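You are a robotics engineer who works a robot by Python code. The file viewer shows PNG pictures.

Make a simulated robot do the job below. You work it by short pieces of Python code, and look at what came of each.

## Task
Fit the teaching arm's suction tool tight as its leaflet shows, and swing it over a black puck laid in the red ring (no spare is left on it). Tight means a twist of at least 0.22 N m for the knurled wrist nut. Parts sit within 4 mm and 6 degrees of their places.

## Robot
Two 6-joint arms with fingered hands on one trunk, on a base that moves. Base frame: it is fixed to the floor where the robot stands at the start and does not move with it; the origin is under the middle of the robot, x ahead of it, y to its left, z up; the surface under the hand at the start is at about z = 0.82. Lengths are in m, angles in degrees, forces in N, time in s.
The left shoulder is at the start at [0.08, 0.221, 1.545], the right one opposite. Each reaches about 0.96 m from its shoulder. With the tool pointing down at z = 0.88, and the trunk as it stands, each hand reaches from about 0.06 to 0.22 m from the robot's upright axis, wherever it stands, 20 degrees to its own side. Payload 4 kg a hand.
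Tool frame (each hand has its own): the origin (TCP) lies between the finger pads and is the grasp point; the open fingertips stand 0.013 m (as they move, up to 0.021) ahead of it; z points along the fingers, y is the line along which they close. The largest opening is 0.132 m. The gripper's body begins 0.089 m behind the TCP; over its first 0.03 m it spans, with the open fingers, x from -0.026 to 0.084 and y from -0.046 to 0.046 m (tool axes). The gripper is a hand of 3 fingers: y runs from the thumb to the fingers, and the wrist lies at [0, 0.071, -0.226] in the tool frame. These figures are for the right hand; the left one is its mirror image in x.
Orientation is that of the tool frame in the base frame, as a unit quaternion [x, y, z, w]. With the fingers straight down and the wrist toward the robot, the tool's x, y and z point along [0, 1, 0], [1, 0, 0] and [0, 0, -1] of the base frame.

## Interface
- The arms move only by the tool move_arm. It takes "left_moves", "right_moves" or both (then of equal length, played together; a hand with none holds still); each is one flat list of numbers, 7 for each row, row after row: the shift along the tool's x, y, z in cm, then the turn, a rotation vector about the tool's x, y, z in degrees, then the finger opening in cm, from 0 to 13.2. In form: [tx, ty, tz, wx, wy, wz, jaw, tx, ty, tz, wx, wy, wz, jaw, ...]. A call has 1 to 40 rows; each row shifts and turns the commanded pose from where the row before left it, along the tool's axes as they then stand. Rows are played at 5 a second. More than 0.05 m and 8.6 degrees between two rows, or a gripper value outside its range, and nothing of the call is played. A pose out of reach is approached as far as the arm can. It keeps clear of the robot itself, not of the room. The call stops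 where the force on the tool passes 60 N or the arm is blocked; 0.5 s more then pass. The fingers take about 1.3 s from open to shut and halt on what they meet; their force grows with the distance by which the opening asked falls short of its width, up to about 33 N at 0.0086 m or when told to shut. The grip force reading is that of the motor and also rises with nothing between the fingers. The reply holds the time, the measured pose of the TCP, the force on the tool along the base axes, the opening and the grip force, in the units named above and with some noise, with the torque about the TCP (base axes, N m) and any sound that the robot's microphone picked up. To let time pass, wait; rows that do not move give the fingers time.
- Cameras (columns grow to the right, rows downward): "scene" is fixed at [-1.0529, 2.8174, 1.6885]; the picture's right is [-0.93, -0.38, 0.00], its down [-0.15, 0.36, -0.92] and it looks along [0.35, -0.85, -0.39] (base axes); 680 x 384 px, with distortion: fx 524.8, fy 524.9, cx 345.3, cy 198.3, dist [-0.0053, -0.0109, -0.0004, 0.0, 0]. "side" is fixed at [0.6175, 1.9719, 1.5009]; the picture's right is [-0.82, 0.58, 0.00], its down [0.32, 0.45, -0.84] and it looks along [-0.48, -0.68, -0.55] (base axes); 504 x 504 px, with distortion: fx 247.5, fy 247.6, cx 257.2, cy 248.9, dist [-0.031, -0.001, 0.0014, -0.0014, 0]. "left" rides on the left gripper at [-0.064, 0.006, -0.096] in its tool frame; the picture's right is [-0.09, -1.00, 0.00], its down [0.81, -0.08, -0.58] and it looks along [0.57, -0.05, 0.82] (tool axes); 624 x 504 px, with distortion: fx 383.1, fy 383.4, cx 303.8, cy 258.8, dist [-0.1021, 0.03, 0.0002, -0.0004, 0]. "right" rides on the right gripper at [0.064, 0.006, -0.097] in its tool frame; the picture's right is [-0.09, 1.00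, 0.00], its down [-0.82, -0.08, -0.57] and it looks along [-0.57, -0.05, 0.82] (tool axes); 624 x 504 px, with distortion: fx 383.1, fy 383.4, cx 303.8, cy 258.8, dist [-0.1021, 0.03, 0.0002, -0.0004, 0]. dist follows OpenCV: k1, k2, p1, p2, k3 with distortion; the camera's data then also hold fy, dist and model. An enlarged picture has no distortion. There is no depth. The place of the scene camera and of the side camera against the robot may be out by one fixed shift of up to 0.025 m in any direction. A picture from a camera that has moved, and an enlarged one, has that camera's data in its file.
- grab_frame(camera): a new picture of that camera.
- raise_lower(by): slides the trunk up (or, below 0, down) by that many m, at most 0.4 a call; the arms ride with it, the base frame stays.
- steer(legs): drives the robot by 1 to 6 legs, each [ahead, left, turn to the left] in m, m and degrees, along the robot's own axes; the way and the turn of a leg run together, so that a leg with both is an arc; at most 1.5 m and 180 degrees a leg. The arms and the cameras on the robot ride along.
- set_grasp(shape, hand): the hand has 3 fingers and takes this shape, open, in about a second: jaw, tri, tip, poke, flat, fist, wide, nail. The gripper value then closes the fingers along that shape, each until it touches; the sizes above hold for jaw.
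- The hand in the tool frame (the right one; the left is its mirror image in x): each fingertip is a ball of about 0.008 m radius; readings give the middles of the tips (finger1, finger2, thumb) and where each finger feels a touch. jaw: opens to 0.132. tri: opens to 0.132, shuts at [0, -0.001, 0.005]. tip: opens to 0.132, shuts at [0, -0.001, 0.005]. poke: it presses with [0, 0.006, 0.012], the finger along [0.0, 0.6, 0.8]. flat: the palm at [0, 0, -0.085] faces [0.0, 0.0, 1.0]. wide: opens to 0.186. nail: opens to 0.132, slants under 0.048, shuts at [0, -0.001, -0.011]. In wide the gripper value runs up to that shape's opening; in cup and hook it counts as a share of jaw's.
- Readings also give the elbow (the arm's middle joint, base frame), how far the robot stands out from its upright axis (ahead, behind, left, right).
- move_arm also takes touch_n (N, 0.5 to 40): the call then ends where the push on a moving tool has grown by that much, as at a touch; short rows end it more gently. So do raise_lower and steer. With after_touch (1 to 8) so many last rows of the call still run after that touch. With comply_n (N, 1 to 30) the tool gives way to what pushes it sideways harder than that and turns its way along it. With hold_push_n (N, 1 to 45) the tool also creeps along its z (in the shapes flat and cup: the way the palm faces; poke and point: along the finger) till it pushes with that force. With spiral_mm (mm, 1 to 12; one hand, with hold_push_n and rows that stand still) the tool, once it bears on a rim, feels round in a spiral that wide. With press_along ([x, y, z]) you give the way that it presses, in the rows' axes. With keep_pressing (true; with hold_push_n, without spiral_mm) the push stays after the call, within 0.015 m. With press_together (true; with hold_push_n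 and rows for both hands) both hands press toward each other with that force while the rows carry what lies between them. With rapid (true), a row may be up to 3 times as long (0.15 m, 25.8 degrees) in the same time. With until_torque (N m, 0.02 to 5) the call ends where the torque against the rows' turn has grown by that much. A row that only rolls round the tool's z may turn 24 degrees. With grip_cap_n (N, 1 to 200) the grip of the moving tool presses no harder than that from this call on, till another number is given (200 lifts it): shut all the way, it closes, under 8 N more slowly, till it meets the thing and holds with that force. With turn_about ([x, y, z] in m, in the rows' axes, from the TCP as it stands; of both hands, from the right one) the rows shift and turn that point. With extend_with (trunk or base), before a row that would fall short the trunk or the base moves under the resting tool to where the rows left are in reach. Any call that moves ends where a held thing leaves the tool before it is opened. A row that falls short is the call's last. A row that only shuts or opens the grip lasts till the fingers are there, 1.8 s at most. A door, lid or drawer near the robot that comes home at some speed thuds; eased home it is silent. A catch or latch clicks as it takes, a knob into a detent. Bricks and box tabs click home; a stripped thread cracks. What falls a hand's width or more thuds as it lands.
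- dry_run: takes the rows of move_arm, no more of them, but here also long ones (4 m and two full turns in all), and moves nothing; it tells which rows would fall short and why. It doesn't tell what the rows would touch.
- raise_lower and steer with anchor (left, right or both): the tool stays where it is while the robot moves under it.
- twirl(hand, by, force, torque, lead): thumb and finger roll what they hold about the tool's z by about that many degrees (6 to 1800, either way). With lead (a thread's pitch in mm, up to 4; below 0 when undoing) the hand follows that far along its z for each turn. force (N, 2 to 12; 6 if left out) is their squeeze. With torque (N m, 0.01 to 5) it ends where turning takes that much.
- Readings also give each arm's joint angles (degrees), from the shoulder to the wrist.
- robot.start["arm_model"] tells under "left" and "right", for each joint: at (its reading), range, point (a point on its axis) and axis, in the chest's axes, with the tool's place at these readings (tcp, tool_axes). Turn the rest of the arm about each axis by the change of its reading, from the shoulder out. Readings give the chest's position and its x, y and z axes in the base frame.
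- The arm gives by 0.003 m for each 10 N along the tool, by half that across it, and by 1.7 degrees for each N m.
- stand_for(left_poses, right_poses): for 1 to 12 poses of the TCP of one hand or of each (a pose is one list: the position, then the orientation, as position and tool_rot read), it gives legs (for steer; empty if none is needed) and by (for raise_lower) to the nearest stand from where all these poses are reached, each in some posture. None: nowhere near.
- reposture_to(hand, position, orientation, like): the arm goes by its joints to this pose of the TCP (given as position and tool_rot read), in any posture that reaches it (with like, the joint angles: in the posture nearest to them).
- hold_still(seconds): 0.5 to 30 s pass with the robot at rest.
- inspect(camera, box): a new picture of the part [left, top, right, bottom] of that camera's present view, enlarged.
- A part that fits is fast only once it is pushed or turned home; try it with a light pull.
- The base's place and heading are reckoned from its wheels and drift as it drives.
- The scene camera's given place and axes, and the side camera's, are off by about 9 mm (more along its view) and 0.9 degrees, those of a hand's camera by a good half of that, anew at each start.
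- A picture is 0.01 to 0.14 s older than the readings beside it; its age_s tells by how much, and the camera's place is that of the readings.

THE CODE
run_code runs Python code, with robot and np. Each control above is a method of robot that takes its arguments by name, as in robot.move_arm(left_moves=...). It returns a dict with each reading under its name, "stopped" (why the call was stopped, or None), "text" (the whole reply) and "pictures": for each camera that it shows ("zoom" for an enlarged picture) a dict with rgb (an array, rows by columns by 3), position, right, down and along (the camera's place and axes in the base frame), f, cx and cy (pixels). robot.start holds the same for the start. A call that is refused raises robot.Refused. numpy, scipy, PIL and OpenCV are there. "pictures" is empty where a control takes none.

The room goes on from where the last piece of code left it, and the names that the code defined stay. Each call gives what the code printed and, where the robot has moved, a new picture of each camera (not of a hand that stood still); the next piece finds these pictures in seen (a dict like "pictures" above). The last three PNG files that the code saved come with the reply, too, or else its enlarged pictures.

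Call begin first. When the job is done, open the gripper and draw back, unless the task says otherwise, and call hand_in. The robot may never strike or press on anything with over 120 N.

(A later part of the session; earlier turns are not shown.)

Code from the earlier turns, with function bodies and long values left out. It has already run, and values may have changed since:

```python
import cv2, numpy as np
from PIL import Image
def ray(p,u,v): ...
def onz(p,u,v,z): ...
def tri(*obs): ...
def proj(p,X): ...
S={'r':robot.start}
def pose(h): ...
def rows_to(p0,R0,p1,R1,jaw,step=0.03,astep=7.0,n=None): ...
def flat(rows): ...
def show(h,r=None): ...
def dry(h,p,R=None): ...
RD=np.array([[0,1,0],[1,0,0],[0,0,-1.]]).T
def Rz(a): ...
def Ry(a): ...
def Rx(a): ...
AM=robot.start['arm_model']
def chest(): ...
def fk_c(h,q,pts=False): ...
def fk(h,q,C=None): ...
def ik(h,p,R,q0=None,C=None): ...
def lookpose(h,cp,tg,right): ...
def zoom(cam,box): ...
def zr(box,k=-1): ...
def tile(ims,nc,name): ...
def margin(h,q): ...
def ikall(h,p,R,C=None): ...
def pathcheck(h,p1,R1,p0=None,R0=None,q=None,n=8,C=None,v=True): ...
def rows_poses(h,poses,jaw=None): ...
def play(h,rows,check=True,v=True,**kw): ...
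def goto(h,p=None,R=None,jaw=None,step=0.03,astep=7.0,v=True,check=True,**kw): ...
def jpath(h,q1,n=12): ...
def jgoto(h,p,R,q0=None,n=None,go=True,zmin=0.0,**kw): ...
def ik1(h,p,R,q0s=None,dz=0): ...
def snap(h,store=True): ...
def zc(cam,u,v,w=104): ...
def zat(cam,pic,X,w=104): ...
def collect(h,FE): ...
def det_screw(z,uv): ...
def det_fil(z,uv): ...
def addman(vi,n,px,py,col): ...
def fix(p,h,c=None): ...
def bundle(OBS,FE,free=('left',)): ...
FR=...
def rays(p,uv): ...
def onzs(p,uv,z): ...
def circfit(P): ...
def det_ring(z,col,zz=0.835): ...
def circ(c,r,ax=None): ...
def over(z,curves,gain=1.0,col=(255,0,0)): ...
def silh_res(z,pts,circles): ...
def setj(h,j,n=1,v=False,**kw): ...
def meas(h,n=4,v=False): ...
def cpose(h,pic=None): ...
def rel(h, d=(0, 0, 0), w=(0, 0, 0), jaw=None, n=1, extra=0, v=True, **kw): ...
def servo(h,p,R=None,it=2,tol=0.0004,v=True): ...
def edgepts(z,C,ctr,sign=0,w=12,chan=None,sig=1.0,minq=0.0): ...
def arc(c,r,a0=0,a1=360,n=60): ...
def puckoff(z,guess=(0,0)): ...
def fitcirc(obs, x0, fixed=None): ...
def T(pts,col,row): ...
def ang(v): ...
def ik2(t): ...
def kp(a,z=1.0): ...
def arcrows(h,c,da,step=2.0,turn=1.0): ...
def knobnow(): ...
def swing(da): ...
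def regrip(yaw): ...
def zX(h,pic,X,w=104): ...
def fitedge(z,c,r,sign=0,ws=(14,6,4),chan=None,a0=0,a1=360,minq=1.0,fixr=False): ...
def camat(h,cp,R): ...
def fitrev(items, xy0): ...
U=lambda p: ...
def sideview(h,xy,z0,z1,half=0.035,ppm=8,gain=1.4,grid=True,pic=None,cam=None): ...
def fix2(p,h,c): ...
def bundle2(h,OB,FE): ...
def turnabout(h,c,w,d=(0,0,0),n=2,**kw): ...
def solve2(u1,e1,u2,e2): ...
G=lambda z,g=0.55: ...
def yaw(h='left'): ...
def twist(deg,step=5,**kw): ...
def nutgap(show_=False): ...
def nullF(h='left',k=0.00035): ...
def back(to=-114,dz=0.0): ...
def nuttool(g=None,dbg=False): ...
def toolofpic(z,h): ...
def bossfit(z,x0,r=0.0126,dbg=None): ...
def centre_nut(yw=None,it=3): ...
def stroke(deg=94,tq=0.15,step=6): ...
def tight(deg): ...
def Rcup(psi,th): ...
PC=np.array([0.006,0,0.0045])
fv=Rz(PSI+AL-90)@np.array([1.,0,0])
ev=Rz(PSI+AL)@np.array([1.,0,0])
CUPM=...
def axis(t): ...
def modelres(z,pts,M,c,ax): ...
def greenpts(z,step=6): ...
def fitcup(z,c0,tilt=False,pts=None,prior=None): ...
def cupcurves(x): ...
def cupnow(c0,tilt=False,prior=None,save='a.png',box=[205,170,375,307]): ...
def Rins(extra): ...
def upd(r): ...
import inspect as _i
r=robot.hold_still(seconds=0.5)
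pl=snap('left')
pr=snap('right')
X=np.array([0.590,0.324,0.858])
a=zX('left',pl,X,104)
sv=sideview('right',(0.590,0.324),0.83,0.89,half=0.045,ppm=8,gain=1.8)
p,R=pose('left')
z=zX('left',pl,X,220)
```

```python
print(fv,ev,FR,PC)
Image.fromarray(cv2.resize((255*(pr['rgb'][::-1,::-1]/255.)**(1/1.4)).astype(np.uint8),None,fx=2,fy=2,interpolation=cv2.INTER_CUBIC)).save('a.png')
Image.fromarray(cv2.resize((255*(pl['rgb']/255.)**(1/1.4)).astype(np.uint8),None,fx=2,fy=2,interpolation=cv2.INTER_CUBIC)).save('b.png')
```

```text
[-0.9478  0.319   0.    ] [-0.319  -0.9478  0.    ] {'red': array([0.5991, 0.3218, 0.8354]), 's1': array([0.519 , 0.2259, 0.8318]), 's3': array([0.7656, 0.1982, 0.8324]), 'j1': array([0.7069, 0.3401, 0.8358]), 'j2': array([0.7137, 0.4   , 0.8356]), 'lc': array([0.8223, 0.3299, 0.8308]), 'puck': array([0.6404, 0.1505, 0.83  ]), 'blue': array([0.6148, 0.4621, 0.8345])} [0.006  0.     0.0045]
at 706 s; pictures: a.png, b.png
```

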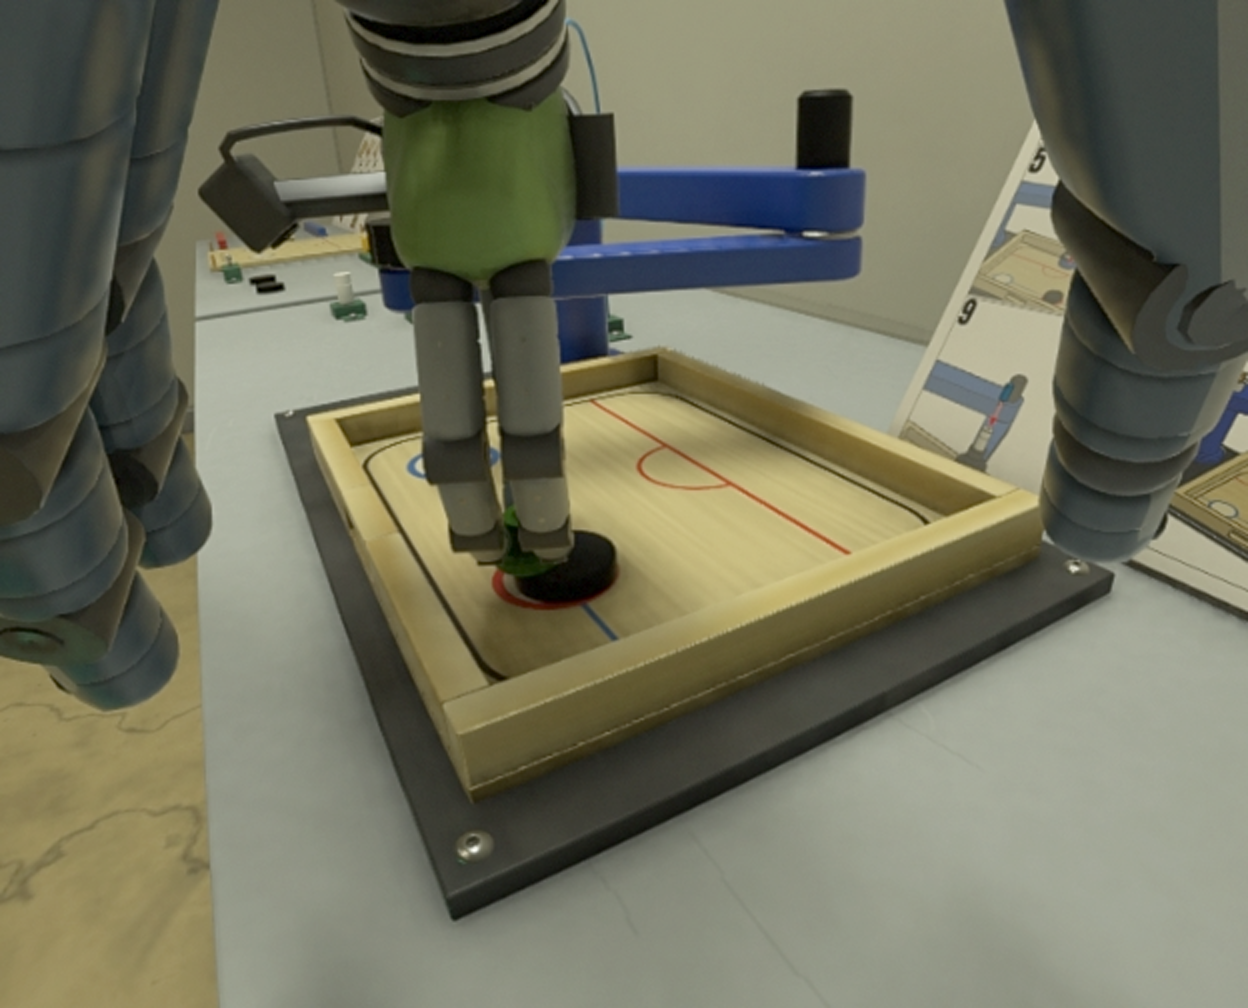

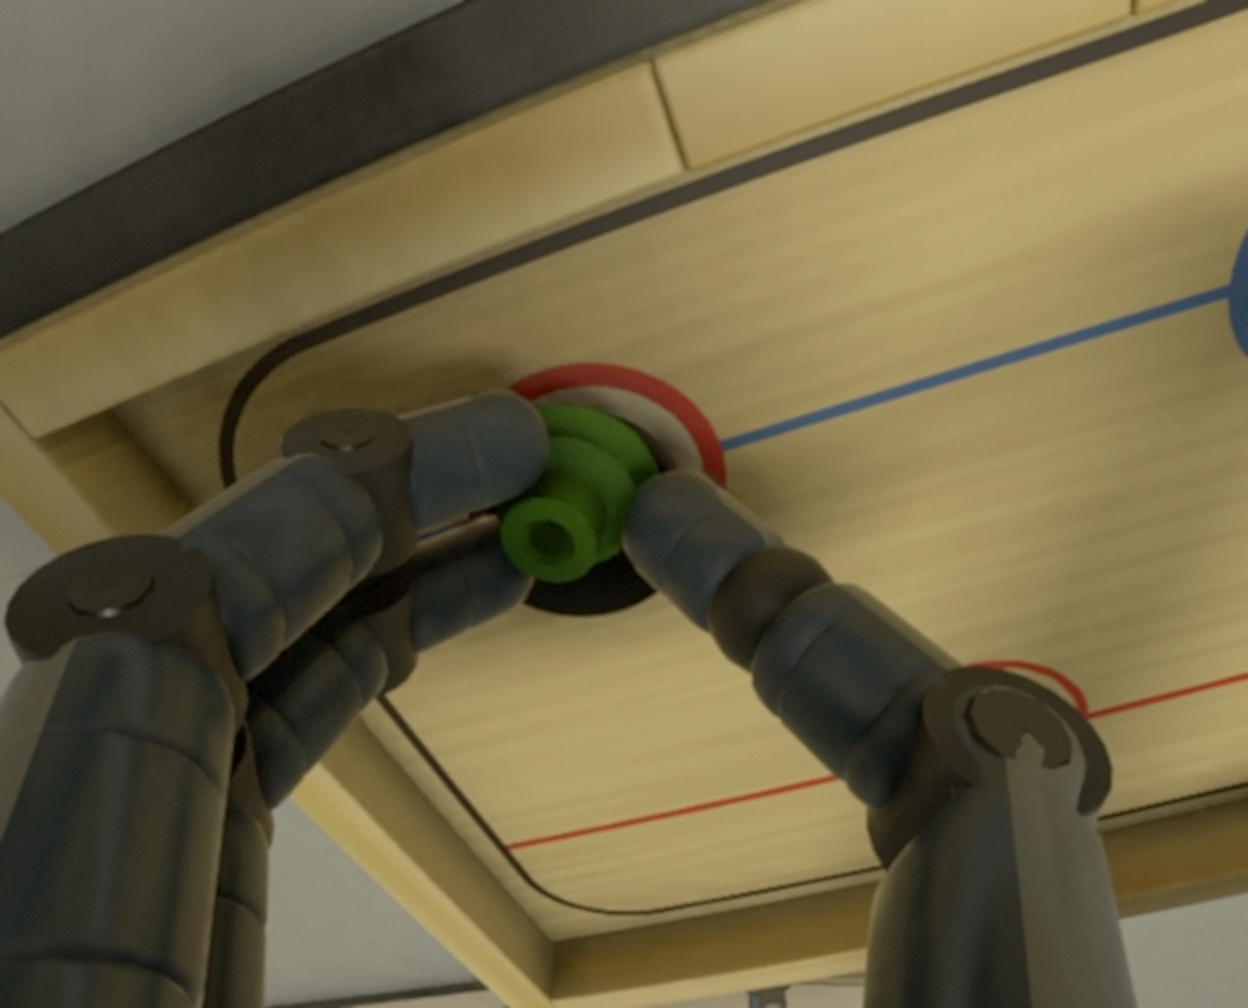

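```python
prf=fix(pr,'right'); plf=fix(pl,'left')
def rp(u,v,z): return onz(prf,623-(u/2-0.25),503-(v/2-0.25),z)
def lp(u,v,z): return onz(plf,u/2-0.25,v/2-0.25,z)
for nm,(u,v) in dict(outer=(466,733),seam_out=(442,705),inner=(490,686),far_in=(1012,495),far_out=(1045,505),near_far_out=(308,416),near_far_in=(336,420),near_mid_in=(402,532),near_mid_out=(366,543)).items(): print(nm,rp(u,v,0.8545))
for nm,(u,v) in dict(inner=(36,438),seam_out=(652,60),seam_in=(688,170),in2=(1132,12),farin=(552,1004)).items(): print(nm,lp(u,v,0.8545))
x,pc,im=cupnow(np.array([0.589,0.324,0.849]),tilt=True,box=[220,170,370,310])
print(np.degrees(x[3:]), axis(x[3:5]))
z=zX('left',pl,np.array([0.6,0.322,0.84]),200)
try: puckoff(z,(0.005,-0.002))
except Exception as e: print(e)
print(CUPM)
```

```text
outer [0.5279 0.24   0.8545]
seam_out [0.5272 0.2543 0.8545]
inner [0.5414 0.2535 0.8545]
far_in [0.7618 0.227  0.8545]
far_out [0.7633 0.2135 0.8545]
near_far_out [0.561  0.5424 0.8545]
near_far_in [0.5721 0.5223 0.8545]
near_mid_in [0.5545 0.3617 0.8545]
near_mid_out [0.54   0.3621 0.8545]
inner [0.5412 0.2549 0.8545]
seam_out [0.5392 0.3592 0.8545]
seam_in [0.5519 0.3581 0.8545]
in2 [0.5574 0.4104 0.8545]
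farin [0.7429 0.2339 0.8545]
cup [0.5888 0.3232 0.8476] tilt [-6.0553 -9.1113] 0.82 pinch [0.5938 0.3224 0.8593] rel e,f,z mm [ -0.4   5.1 -11.7]
[-6.0553 -9.1113] [-0.1042 -0.1575  0.982 ]
ring [0.5978 0.3213 0.0242] 0.03 puck [0.6044 0.322  0.0199] 0.81 off mm [6.608  0.7667]
[[(0.0137, 0.0), (0.0137, 0.0008), (0.008, 0.0045)], [(0.008, 0.0045), (0.0115, 0.0072), (0.007, 0.0093)], [(0.00715, 0.009), (0.00715, 0.0175), (0.0066, 0.0181)]]
at 706 s; pictures: a.png
```

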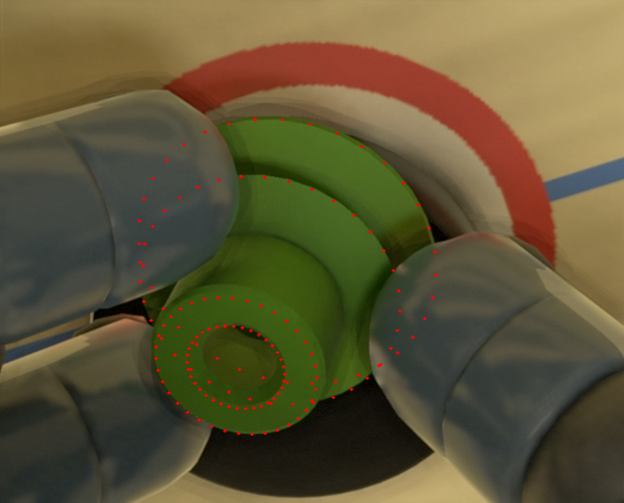

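```python
print(AM['left']['range'])
def Rl(psi,lean=0,roll=0):
    # lean about tool y toward the camera side (left hand), roll about tool x with the two fingers lower
    return Rz(psi)@RD@Ry(-lean)@Rx(roll)
for ln,rl in((30,0),(0,12)):
    R=Rl(-122,ln,rl); print(ln,rl,'x',R[:,0],'y',R[:,1],'z',R[:,2])
print((Rz(-122)@Rx(30)@RD))
qc=S['r']['left_joint angles']
for nm,p,args in [('puck edge',(0.588,0.323,0.856),(-185,0,12)),('near wall roll',(0.541,0.32,0.865),(-186,0,12)),('near wall lean',(0.541,0.32,0.862),(-186,30,0)),('side wall roll',(0.60,0.24,0.865),(-97,0,12)),('side wall lean',(0.60,0.24,0.862),(-97,30,0)),('ins115',(0.6125,0.4446,0.872),(-115,30,0)),('ins135',(0.6125,0.4446,0.872),(-135,30,0)),('ins100',(0.6125,0.4446,0.872),(-100,30,0)),('puck edge122',(0.597,0.31,0.856),(-122,0,12))]:
    print(nm,ik('left',np.array(p),Rl(*args),qc))
```

```text
[[-107.0, 107.0], [-66.0, 124.0], [0.0, 0.0], [2.0, 147.0], [-164.0, 164.0], [-115.0, 115.0], [-172.0, 172.0]]
30 0 x [ 0.7344 -0.4589 -0.5   ] y [-0.5299 -0.848   0.    ] z [-0.424  0.265 -0.866]
0 12 x [ 0.848  -0.5299  0.    ] y [-0.5183 -0.8295 -0.2079] z [ 0.1102  0.1763 -0.9781]
[[ 0.7344 -0.5299  0.424 ]
 [-0.4589 -0.848  -0.265 ]
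 [ 0.5     0.     -0.866 ]]
puck edge (array([ -46.2,    3.5,    0. ,   73.8,  -50. ,  -49.1, -108. ]), 0.0)
near wall roll (array([ -52.2,   -1.1,    0. ,   80.6,  -50.2,  -54.3, -106.1]), 0.0)
near wall lean (array([ -56.2,   21. ,    0. ,   49.1,  -50.5,  -74.9, -118.5]), 0.0)
side wall roll (array([-49.3,  46. ,   0. ,  12.1, -31.4, -91.8, -33.1]), 4.075)
side wall lean (array([-39.9,  47.4,   0. ,  12.1, -14.7, -91.1, -54.9]), 7.145)
ins115 (array([-28.2,  42.7,   0. ,  12.1, -34.7, -90.4, -80.5]), 0.171)
ins135 (array([-32.5,  30.4,   0. ,  35.5, -42.8, -90.7, -98.1]), 0.0)
ins100 (array([-24.7,  43.2,   0. ,  12.1, -27.6, -94.7, -72.3]), 0.669)
puck edge122 (array([-48.9,  32.4,   0. ,  30.8, -46.3, -89.9, -55.2]), 0.0)
at 706 s; pictures: none, as the robot has not moved
```

```python
def Rl(psi,lean=0,roll=0):
    return Rz(psi)@RD@Ry(lean)@Rx(roll)
print(Rl(-122,30,0))
for nm,p,args in [('near wall lean',(0.541,0.32,0.862),(-186,30,0)),('near wall lean',(0.541,0.29,0.862),(-186,32,0)),('near wall lean',(0.541,0.32,0.862),(-170,30,0)),('side wall lean',(0.60,0.24,0.862),(-97,30,0)),('ins115',(0.6125,0.4446,0.872),(-115,30,0)),('ins135',(0.6125,0.4446,0.872),(-135,30,0)),('ins150',(0.6125,0.4446,0.872),(-150,30,0)),('ins165',(0.6125,0.4446,0.872),(-165,30,0)),('ins100',(0.6125,0.4446,0.872),(-100,30,0))]:
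    print(nm,args,ik('left',np.array(p),Rl(*args),qc))
```

```text
[[ 0.7344 -0.5299  0.424 ]
 [-0.4589 -0.848  -0.265 ]
 [ 0.5     0.     -0.866 ]]
near wall lean (-186, 30, 0) (array([ -32.9,   -7.2,    0. ,   84.5,   -3.5,  -29. , -133.3]), 0.0)
near wall lean (-186, 32, 0) (array([ -36. ,   -4.6,    0. ,   81.2,   -6.3,  -27.4, -127.5]), 0.0)
near wall lean (-170, 30, 0) (array([-39.6,  -8.5,   0. ,  85.7, -32.2, -36.2, -93.7]), 0.0)
side wall lean (-97, 30, 0) (array([-55.8,  31.5,   0. ,  31.6, -42.9, -88.5, -12.5]), 0.0)
ins115 (-115, 30, 0) (array([-34.7,  -6.8,   0. ,  85.9, -49.5, -71.8, -49.6]), 0.0)
ins135 (-135, 30, 0) (array([-27.7, -10.7,   0. ,  89.6, -45. , -51.8, -69.8]), 0.0)
ins150 (-150, 30, 0) (array([-21. , -11.6,   0. ,  90.4, -32.4, -38.2, -93.1]), 0.0)
ins165 (-165, 30, 0) (array([ -14.3,  -10.6,    0. ,   89.4,   -6.8,  -30.7, -128.9]), 0.0)
ins100 (-100, 30, 0) (array([-37.9,  -2.3,   0. ,  81.3, -48.4, -85.3, -37.6]), 0.0)
at 706 s; pictures: none, as the robot has not moved
```

```python
r=rel('left',(0.0015,0,-0.004),n=3,extra=2,touch_n=2.5)
print(r['stopped'],r['left_touch'])
setj('left',1.9,n=1,v=True)
setj('left',3.0,n=1,v=True)
x,pc,im=cupnow(np.array([0.590,0.324,0.8455]),tilt=True,box=[220,170,370,310])
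```

```text
left t 707.1 pos [0.5907, 0.3253, 0.8664] rot [0.961, -0.276, -0.001, -0.001] F [0.7, -0.6, 1.2] T [-0.03, -0.01, 0.0] open 0.0141 grip 6.2 J [-43.9, 19.8, 0.0, 57.4, -37.6, -91.5, -68.1] stopped stopped in row 3 (left hand): the force on the tool changed by as much as was asked; the commanded pose now lies on the row's line, as far along as the tool got
stopped in row 3 (left hand): the force on the tool changed by as much as was asked; the commanded pose now lies on the row's line, as far along as the tool got [[-0.0072, 0.0129, 0.0135], [0.0076, 0.0132, 0.0123], [0.0013, -0.0082, 0.0075]]
left 1.9 open 0.0199 grip 0.1 [[-0.0126, 0.017, 0.0047], [0.0117, 0.0168, 0.0049], [-0.0002, -0.0184, 0.0038]] F [1.1, -0.2, -0.9] {} None
left 3.0 open 0.0311 grip 0.2 [[-0.0107, 0.0232, 0.0046], [0.0113, 0.0227, 0.0053], [-0.0004, -0.0248, 0.0023]] F [0.6, -0.7, 0.2] {} None
cup [0.5885 0.3223 0.8456] tilt [-0.8511  0.2469] 0.66 pinch [0.5942 0.3221 0.8589] rel e,f,z mm [  0.4   5.7 -13.4]
at 709 s; pictures: scene, left, side, a.png
```

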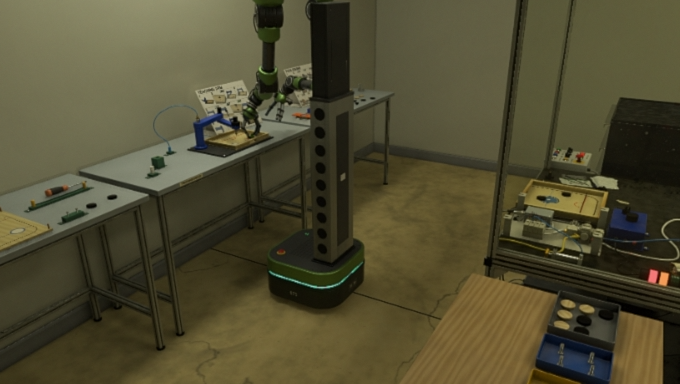

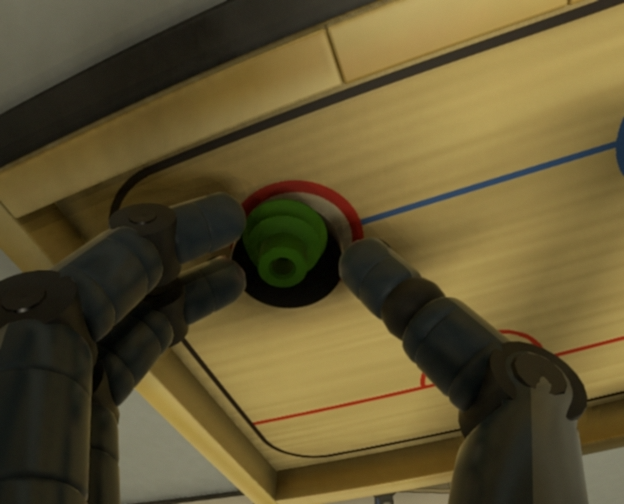

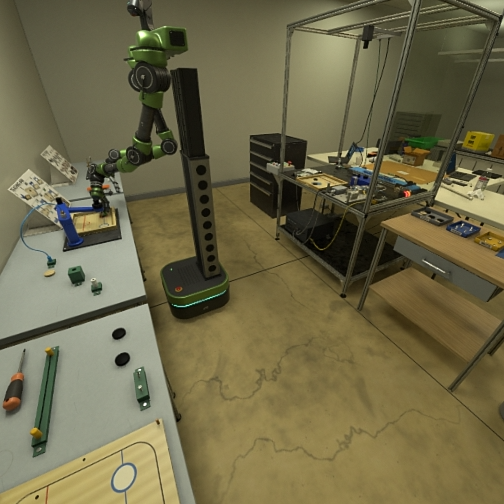

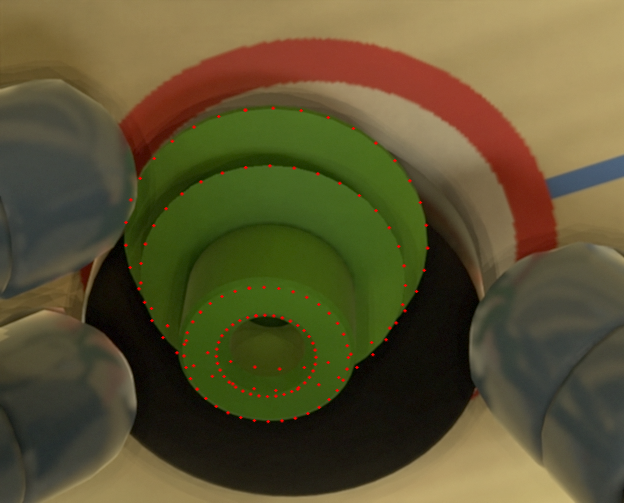

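```python
CUP=x[:3].copy()
pR,RR=pose('right'); print('right wrist',pR+RR@np.array([0,0.071,-0.226]),'tips',[pR+RR@np.array(t) for t in S['r']['right_fingertips']],'cam',pr['position'])
Rg=Rl(-86,28,0)
def tcp_for(cupxy,zt,R,y=0.0007):
    c=R@np.array([0,y,0.005]); return np.array([cupxy[0]-c[0],cupxy[1]-c[1],zt])
pg=tcp_for(CUP,0.8562,Rg); print(pg, 'left wrist',pg+Rg@np.array([0,0.071,-0.226]), ik('left',pg,Rg))
rel('left',(0,0,0.03),n=2)
setj('left',3.8)
p0,R0=pose('left')
print(robot.dry_run(left_moves=flat(rows_to(p0,R0,pg+[0,0,0.035],Rg,3.8)))['text'])
```

```text
right wrist [0.4177 0.11   1.1372] tips [array([0.4681, 0.2021, 0.9309]), array([0.4803, 0.2201, 0.9428]), array([0.602 , 0.134 , 0.9372])] cam [0.478  0.0842 0.9918]
[0.5861 0.3228 0.8562] left wrist [0.4852 0.2446 1.0557] (array([-51.6,  18.5,   0. ,  52.6, -38.8, -99. , -14.2]), 0.0)
left t 709.8 pos [0.5896, 0.3255, 0.8948] rot [0.961, -0.277, -0.001, -0.001] F [0.0, 0.0, 0.3] T [-0.02, -0.02, 0.02] open 0.0316 grip 0.0 J [-43.9, 17.9, 0.0, 65.0, -37.9, -96.0, -71.6] stopped None
every row is in reach
left fingertips at the last pose, as now bent (base frame): [[0.581, 0.296, 0.881], [0.602, 0.297, 0.893], [0.587, 0.35, 0.888]]
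at 710 s; pictures: scene, left, side
```

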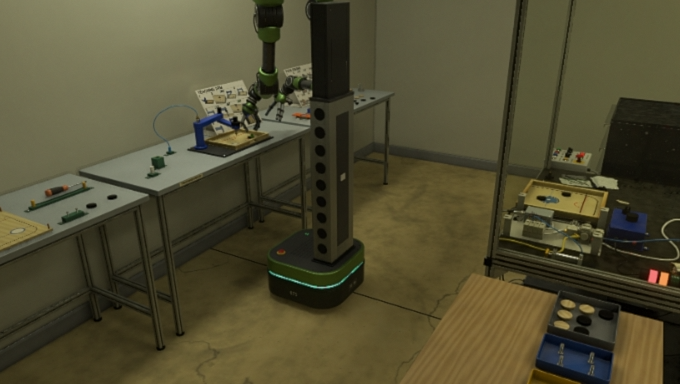

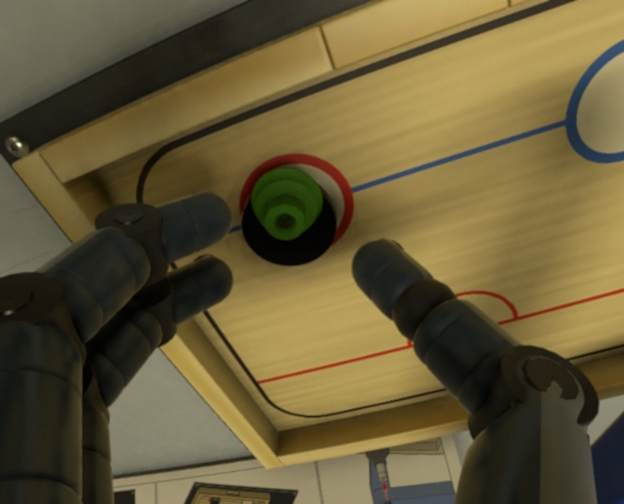

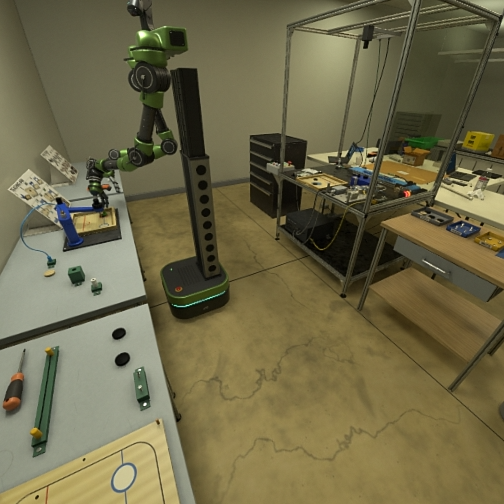

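```python
rel('right',(0.005,-0.015,0),n=1,v=False)
r=goto('left',pg+[0,0,0.03],Rg,touch_n=5)
def cupfit(c0,tilt=False,w=170,h='left',save=None,prior=None):
    pic=robot.grab_frame(camera=h)['pictures'][h]
    u,v=proj(fix(pic,h),np.array(c0[:3])+[0,0,0.008])[0]
    raw=zc(h,u,v,w); z=fix(raw,h)
    x,e,pts=fitcup(z,np.array(c0[:3]),tilt,prior=prior)
    im=over(z,cupcurves(x),1.4)
    if save: Image.fromarray(im).save(save)
    p,R=cpose('left',raw if h=='left' else None)
    return x,e,im,p,R,z
x,e,im,p,R,z=cupfit(CUP,save='a.png'); print(x,e,p)
```

```text
left t 713.9 pos [0.5875, 0.323, 0.8875] rot [0.97, 0.033, 0.241, -0.007] F [0.0, -0.6, -0.3] T [-0.02, 0.0, 0.01] open 0.039 grip 0.1 J [-51.8, 15.5, 0.0, 62.7, -39.6, -104.4, -18.6] stopped None
[0.5887 0.3234 0.8479] 0.72 [0.5857 0.324  0.8867]
at 714 s; pictures: scene, right, left, side, a.png
```

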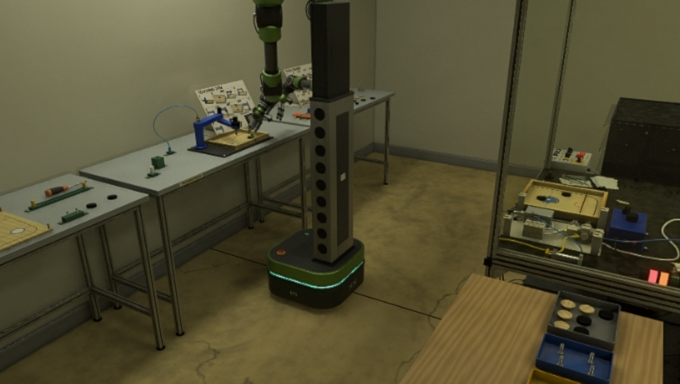

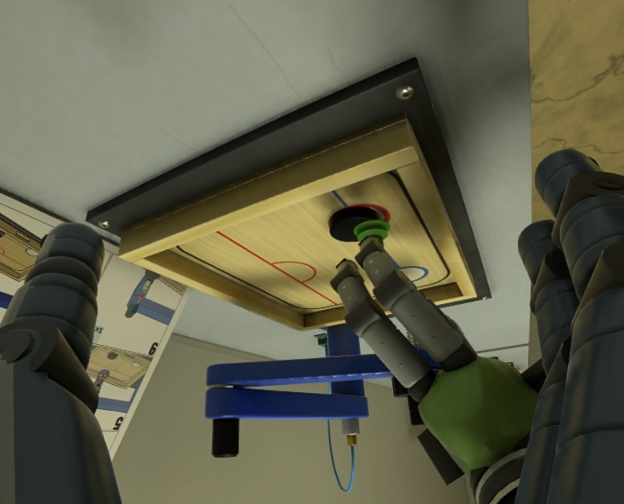

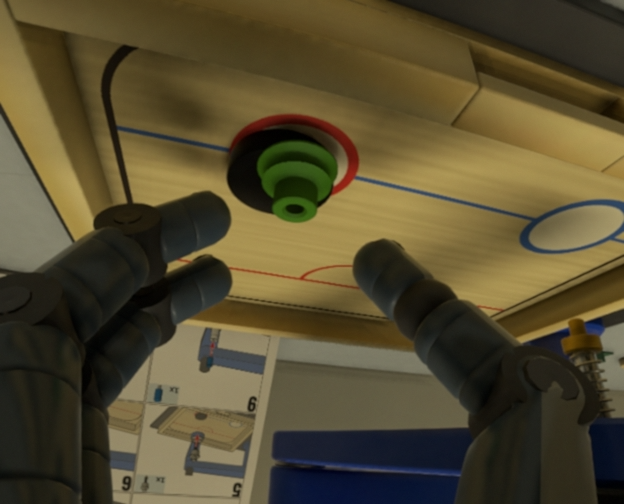

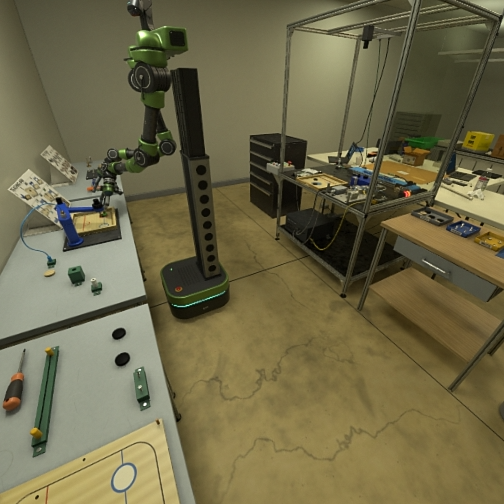

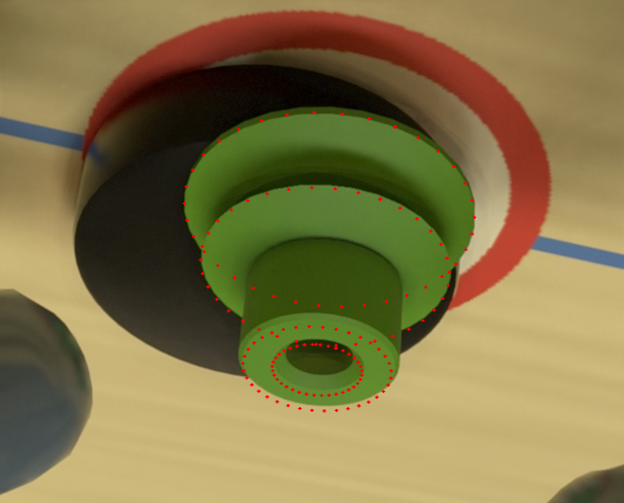

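```python
xr,er,imr,_,_,zr=cupfit(CUP,h='right',w=110); print('right',xr,er)
try:
    puckoff(z,(0.005,-0.001)); puckoff(zr,(0.005,-0.001))
except Exception as e: print(e)
def tri2(zl,Xl,zr,Xr):
    o1=zl['position'];d1=Xl-o1;d1/=np.linalg.norm(d1);o2=zr['position'];d2=Xr-o2;d2/=np.linalg.norm(d2)
    t=np.linalg.lstsq(np.c_[d1,-d2],o2-o1,rcond=None)[0]; a=o1+t[0]*d1;b=o2+t[1]*d2; return a,b
print(tri2(z,x+[0,0,.006],zr,xr+[0,0,.006]))
iml=over(z,[circ(np.array([0.6044,0.322,0.8455]),0.02,np.array([0,0,1.])),circ(FR['red'],0.025,np.array([0,0,1.]))],1.6)
tile([iml[::-1,::-1],imr[::-1,::-1]],2,'a.png')
```

```text
right [0.5852 0.3108 0.854 ] 1.31
ring [0.6008 0.3229 0.0247] 0.05 puck [0.6023 0.3184 0.0199] 0.12 off mm [ 1.4973 -4.4991]
ring [0.6007 0.3237 0.0255] 0.04 puck [0.6035 0.3189 0.0197] 0.27 off mm [ 2.832  -4.7506]
(array([0.5904, 0.3235, 0.8526]), array([0.5905, 0.3236, 0.8528]))
at 714 s; pictures: a.png
```

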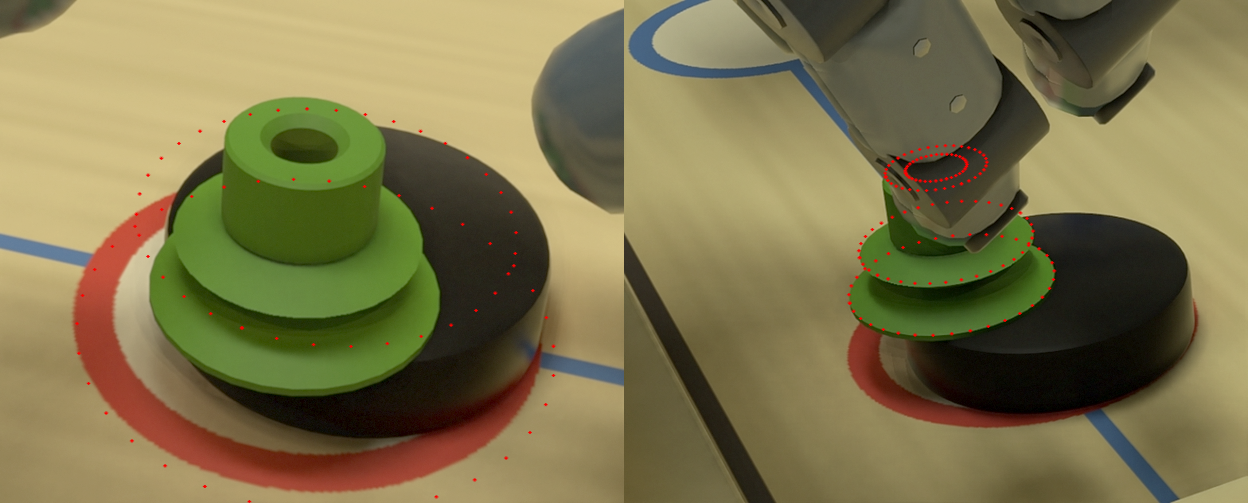

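```python
CUP=np.array([0.5897,0.3232,0.846])
Rg=Rl(-103,28,0)
sdir=np.r_[Rg[:2,0],0];sdir/=np.linalg.norm(sdir); ydir=Rg[:,1]
pg=tcp_for(CUP-0.0015*sdir,0.8562,Rg)
setj('left',4.0)
r=goto('left',pg+[0,0,0.03],Rg,v=False)
r=goto('left',pg+[0,0,0.012],Rg,touch_n=2.5,step=0.006)
def look2(c0,save='a.png',wl=200,wr=110,tilt=False):
    x,e,im,p,R,z=cupfit(c0,w=wl,tilt=tilt)
    tips=np.array(S['r']['left_fingertips'])
    s=np.r_[R[:2,0],0];s/=np.linalg.norm(s); y=np.array([s[1],-s[0],0])
    print('cup',x[:3],np.degrees(x[3:]),e,'tcp',p)
    for nm,t in zip(('f1','f2','th'),tips):
        d=p+R@t-x[:3]; print(nm,'s,y,h',np.round([d@s*1000,d@y*1000,d[2]*1000],1))
    pic=robot.grab_frame(camera='right')['pictures']['right']
    zr=zX('right',fix(pic,'right'),x[:3]+[0,0,0.006],wr)
    imr=over(zr,[],1.6)
    tile([im[::-1,::-1],imr[::-1,::-1]],2,save)
    return x,p,R,z,zr
x,p,R,z,zr=look2(CUP)
```

```text
left t 716.6 pos [0.5845, 0.3239, 0.8654] rot [0.963, -0.11, 0.244, 0.026] F [0.2, 0.1, 0.5] T [-0.02, -0.01, 0.03] open 0.0414 grip 0.1 J [-52.0, 9.6, 0.0, 67.0, -45.5, -92.1, -29.6] stopped None
cup [0.5897 0.3219 0.8454] [] 0.92 tcp [0.5835 0.3239 0.8652]
f1 s,y,h [-15.   27.2   9.8]
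f2 s,y,h [ 7.5 26.9 21.1]
th s,y,h [ -5.  -30.7  16.2]
at 717 s; pictures: scene, left, side, a.png
```

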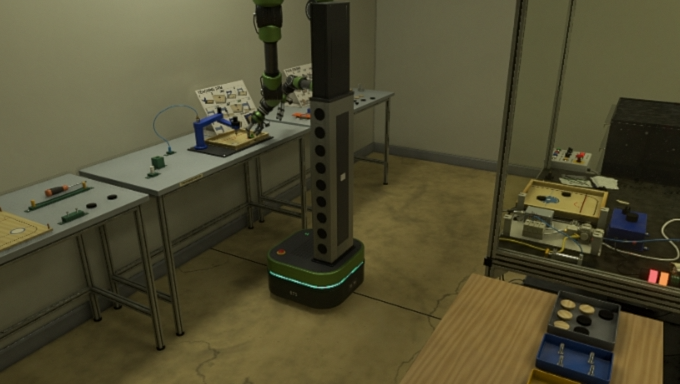

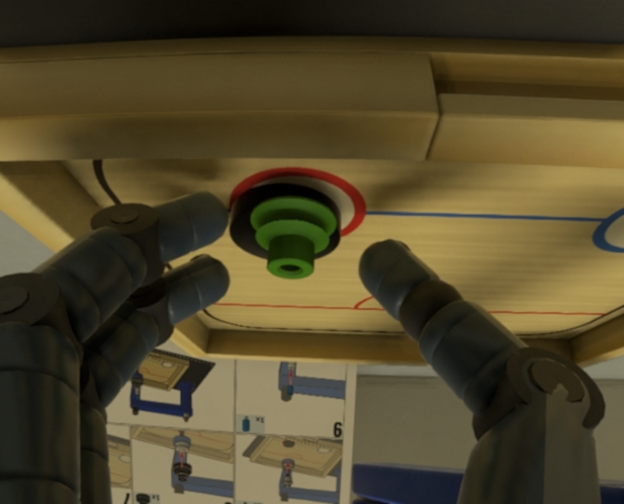

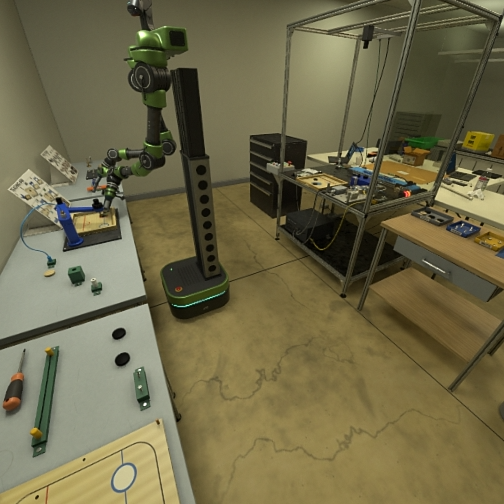

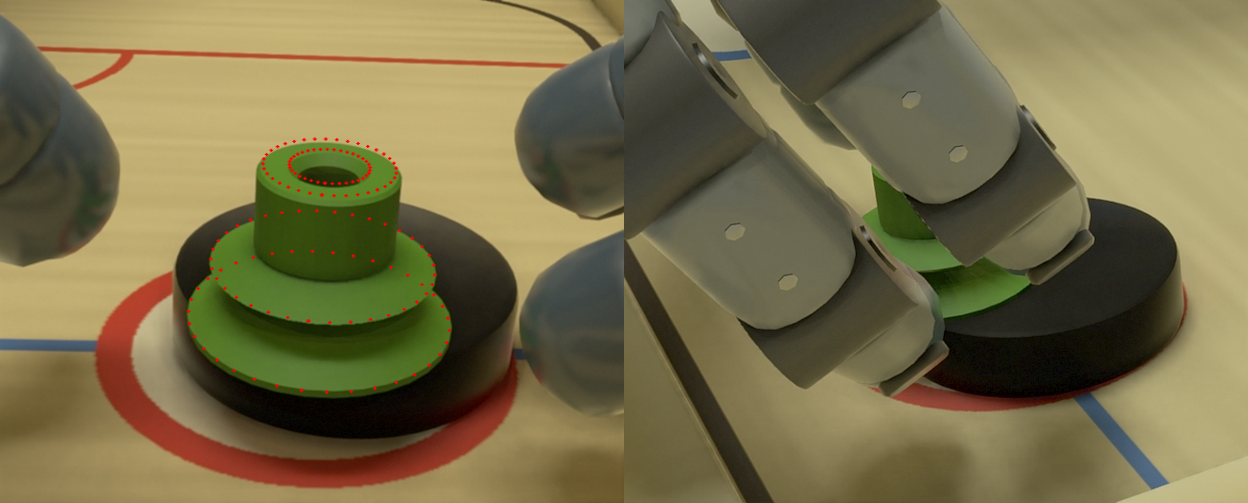

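```python
r=rel('left',0.002*sdir+np.array([0,0,-0.0075]),n=4,extra=2,touch_n=2.5)
meas('left',2); print(S['F'])
x,p,R,z,zr=look2(x)
print(S['r'].get('left_touch'))
```

```text
left t 718.0 pos [0.5862, 0.325, 0.8596] rot [0.963, -0.11, 0.244, 0.026] F [0.1, -0.1, -0.5] T [0.0, 0.03, 0.0] open 0.0414 grip 0.0 J [-51.8, 10.2, 0.0, 65.0, -45.6, -91.0, -28.7] stopped None
[-0.1  -0.2   0.25]
cup [0.5908 0.3216 0.8465] [] 0.86 tcp [0.5865 0.3232 0.8604]
f1 s,y,h [-13.   27.2   3.9]
f2 s,y,h [ 9.4 26.9 15.2]
th s,y,h [ -3.  -30.7  10.3]
None
at 719 s; pictures: scene, left, side, a.png
```

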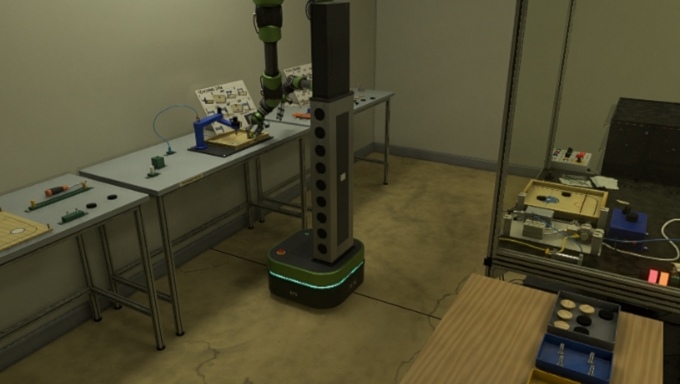

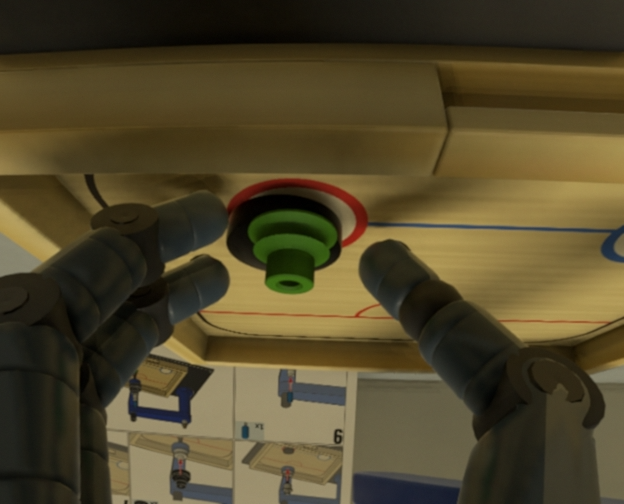

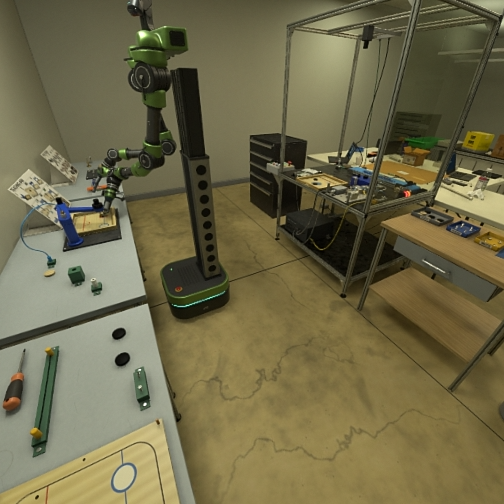

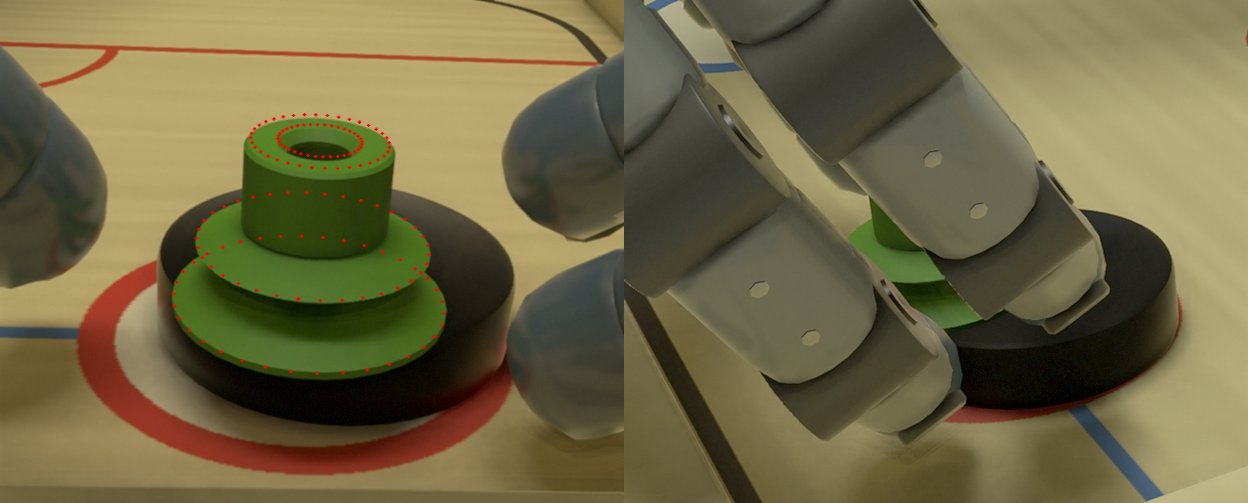

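```python
r=rel('left',np.array([0,0,-0.0055]),n=6,extra=2,touch_n=2.0)
meas('left',2); print(S['F'],S['r'].get('left_touch'))
x,p,R,z,zr=look2(x)
```

```text
left t 720.9 pos [0.5881, 0.3243, 0.857] rot [0.963, -0.11, 0.244, 0.026] F [-0.5, 0.8, 1.0] T [-0.01, 0.01, 0.0] open 0.0396 grip 0.1 J [-51.6, 10.5, 0.0, 64.1, -45.5, -90.4, -28.3] stopped stopped in row 7 (left hand): the force on the tool changed by as much as was asked; the commanded pose now lies on the row's line, as far along as the tool got
[ 0.1  -0.25  1.5 ] [[-0.0162, 0.027, 0.0141], None, None]
cup [0.5892 0.3223 0.8462] [] 0.98 tcp [0.5854 0.3238 0.8565]
f1 s,y,h [-12.3  26.9   0.5]
f2 s,y,h [ 9.9 26.8 11.6]
th s,y,h [ -2.  -31.2   6.5]
at 722 s; pictures: scene, left, side, a.png
```

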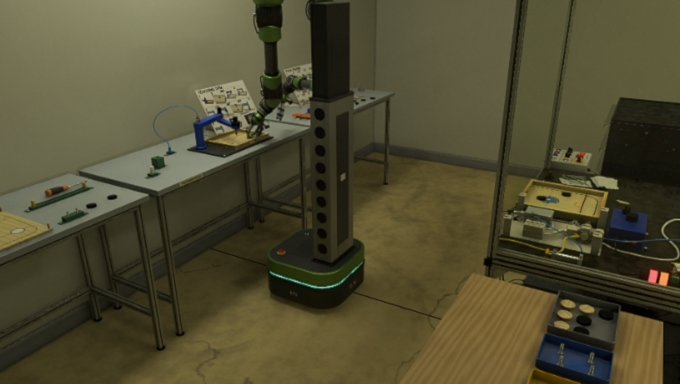

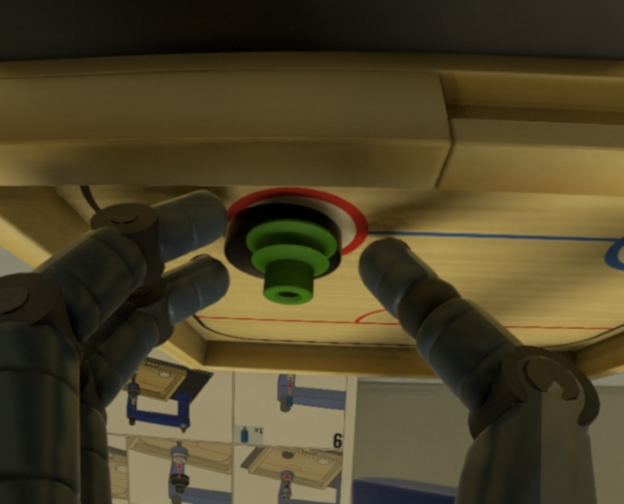

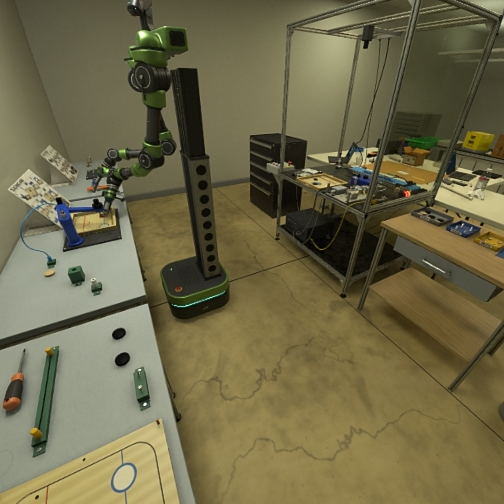

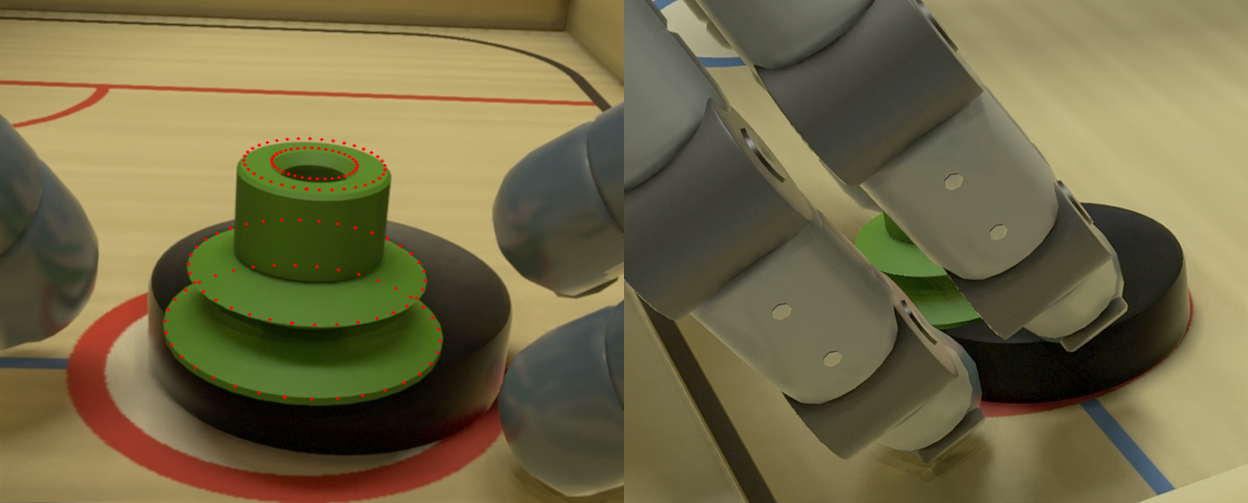

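```python
for j in (3.2,2.7,2.3):
    r=setj('left',j,v=True,grip_cap_n=5)
x,p,R,z,zr=look2(x,tilt=True)
```

```text
left 3.2 open 0.0318 grip 0.1 [[-0.0123, 0.0235, 0.0048], [0.0117, 0.0237, 0.0053], [-0.0005, -0.0235, 0.0039]] F [0.0, 0.3, 1.3] {'left_touch': [[-0.0158, 0.0224, 0.0145], None, None]} None
left 2.7 open 0.0264 grip 0.1 [[-0.0114, 0.0217, 0.0048], [0.0122, 0.0212, 0.0049], [-0.0003, -0.0223, 0.0039]] F [-0.5, 0.9, 1.1] {'left_touch': [[-0.0162, 0.0198, 0.0138], None, None]} None
left 2.3 open 0.0233 grip 0.1 [[-0.0118, 0.0192, 0.0042], [0.0118, 0.0169, 0.0049], [-0.0005, -0.0185, 0.0028]] F [0.0, 0.9, 0.7] {'left_touch': [[-0.0121, 0.0162, 0.0101], None, [0.0001, -0.0121, 0.0063]]} None
cup [0.5904 0.3223 0.8459] [ 1.0298 -1.4166] 0.63 tcp [0.5853 0.3238 0.8566]
f1 s,y,h [-13.7  18.9   1.4]
f2 s,y,h [ 7.4 16.6 12. ]
th s,y,h [ -4.5 -18.8   8.1]
at 725 s; pictures: scene, left, side, a.png
```

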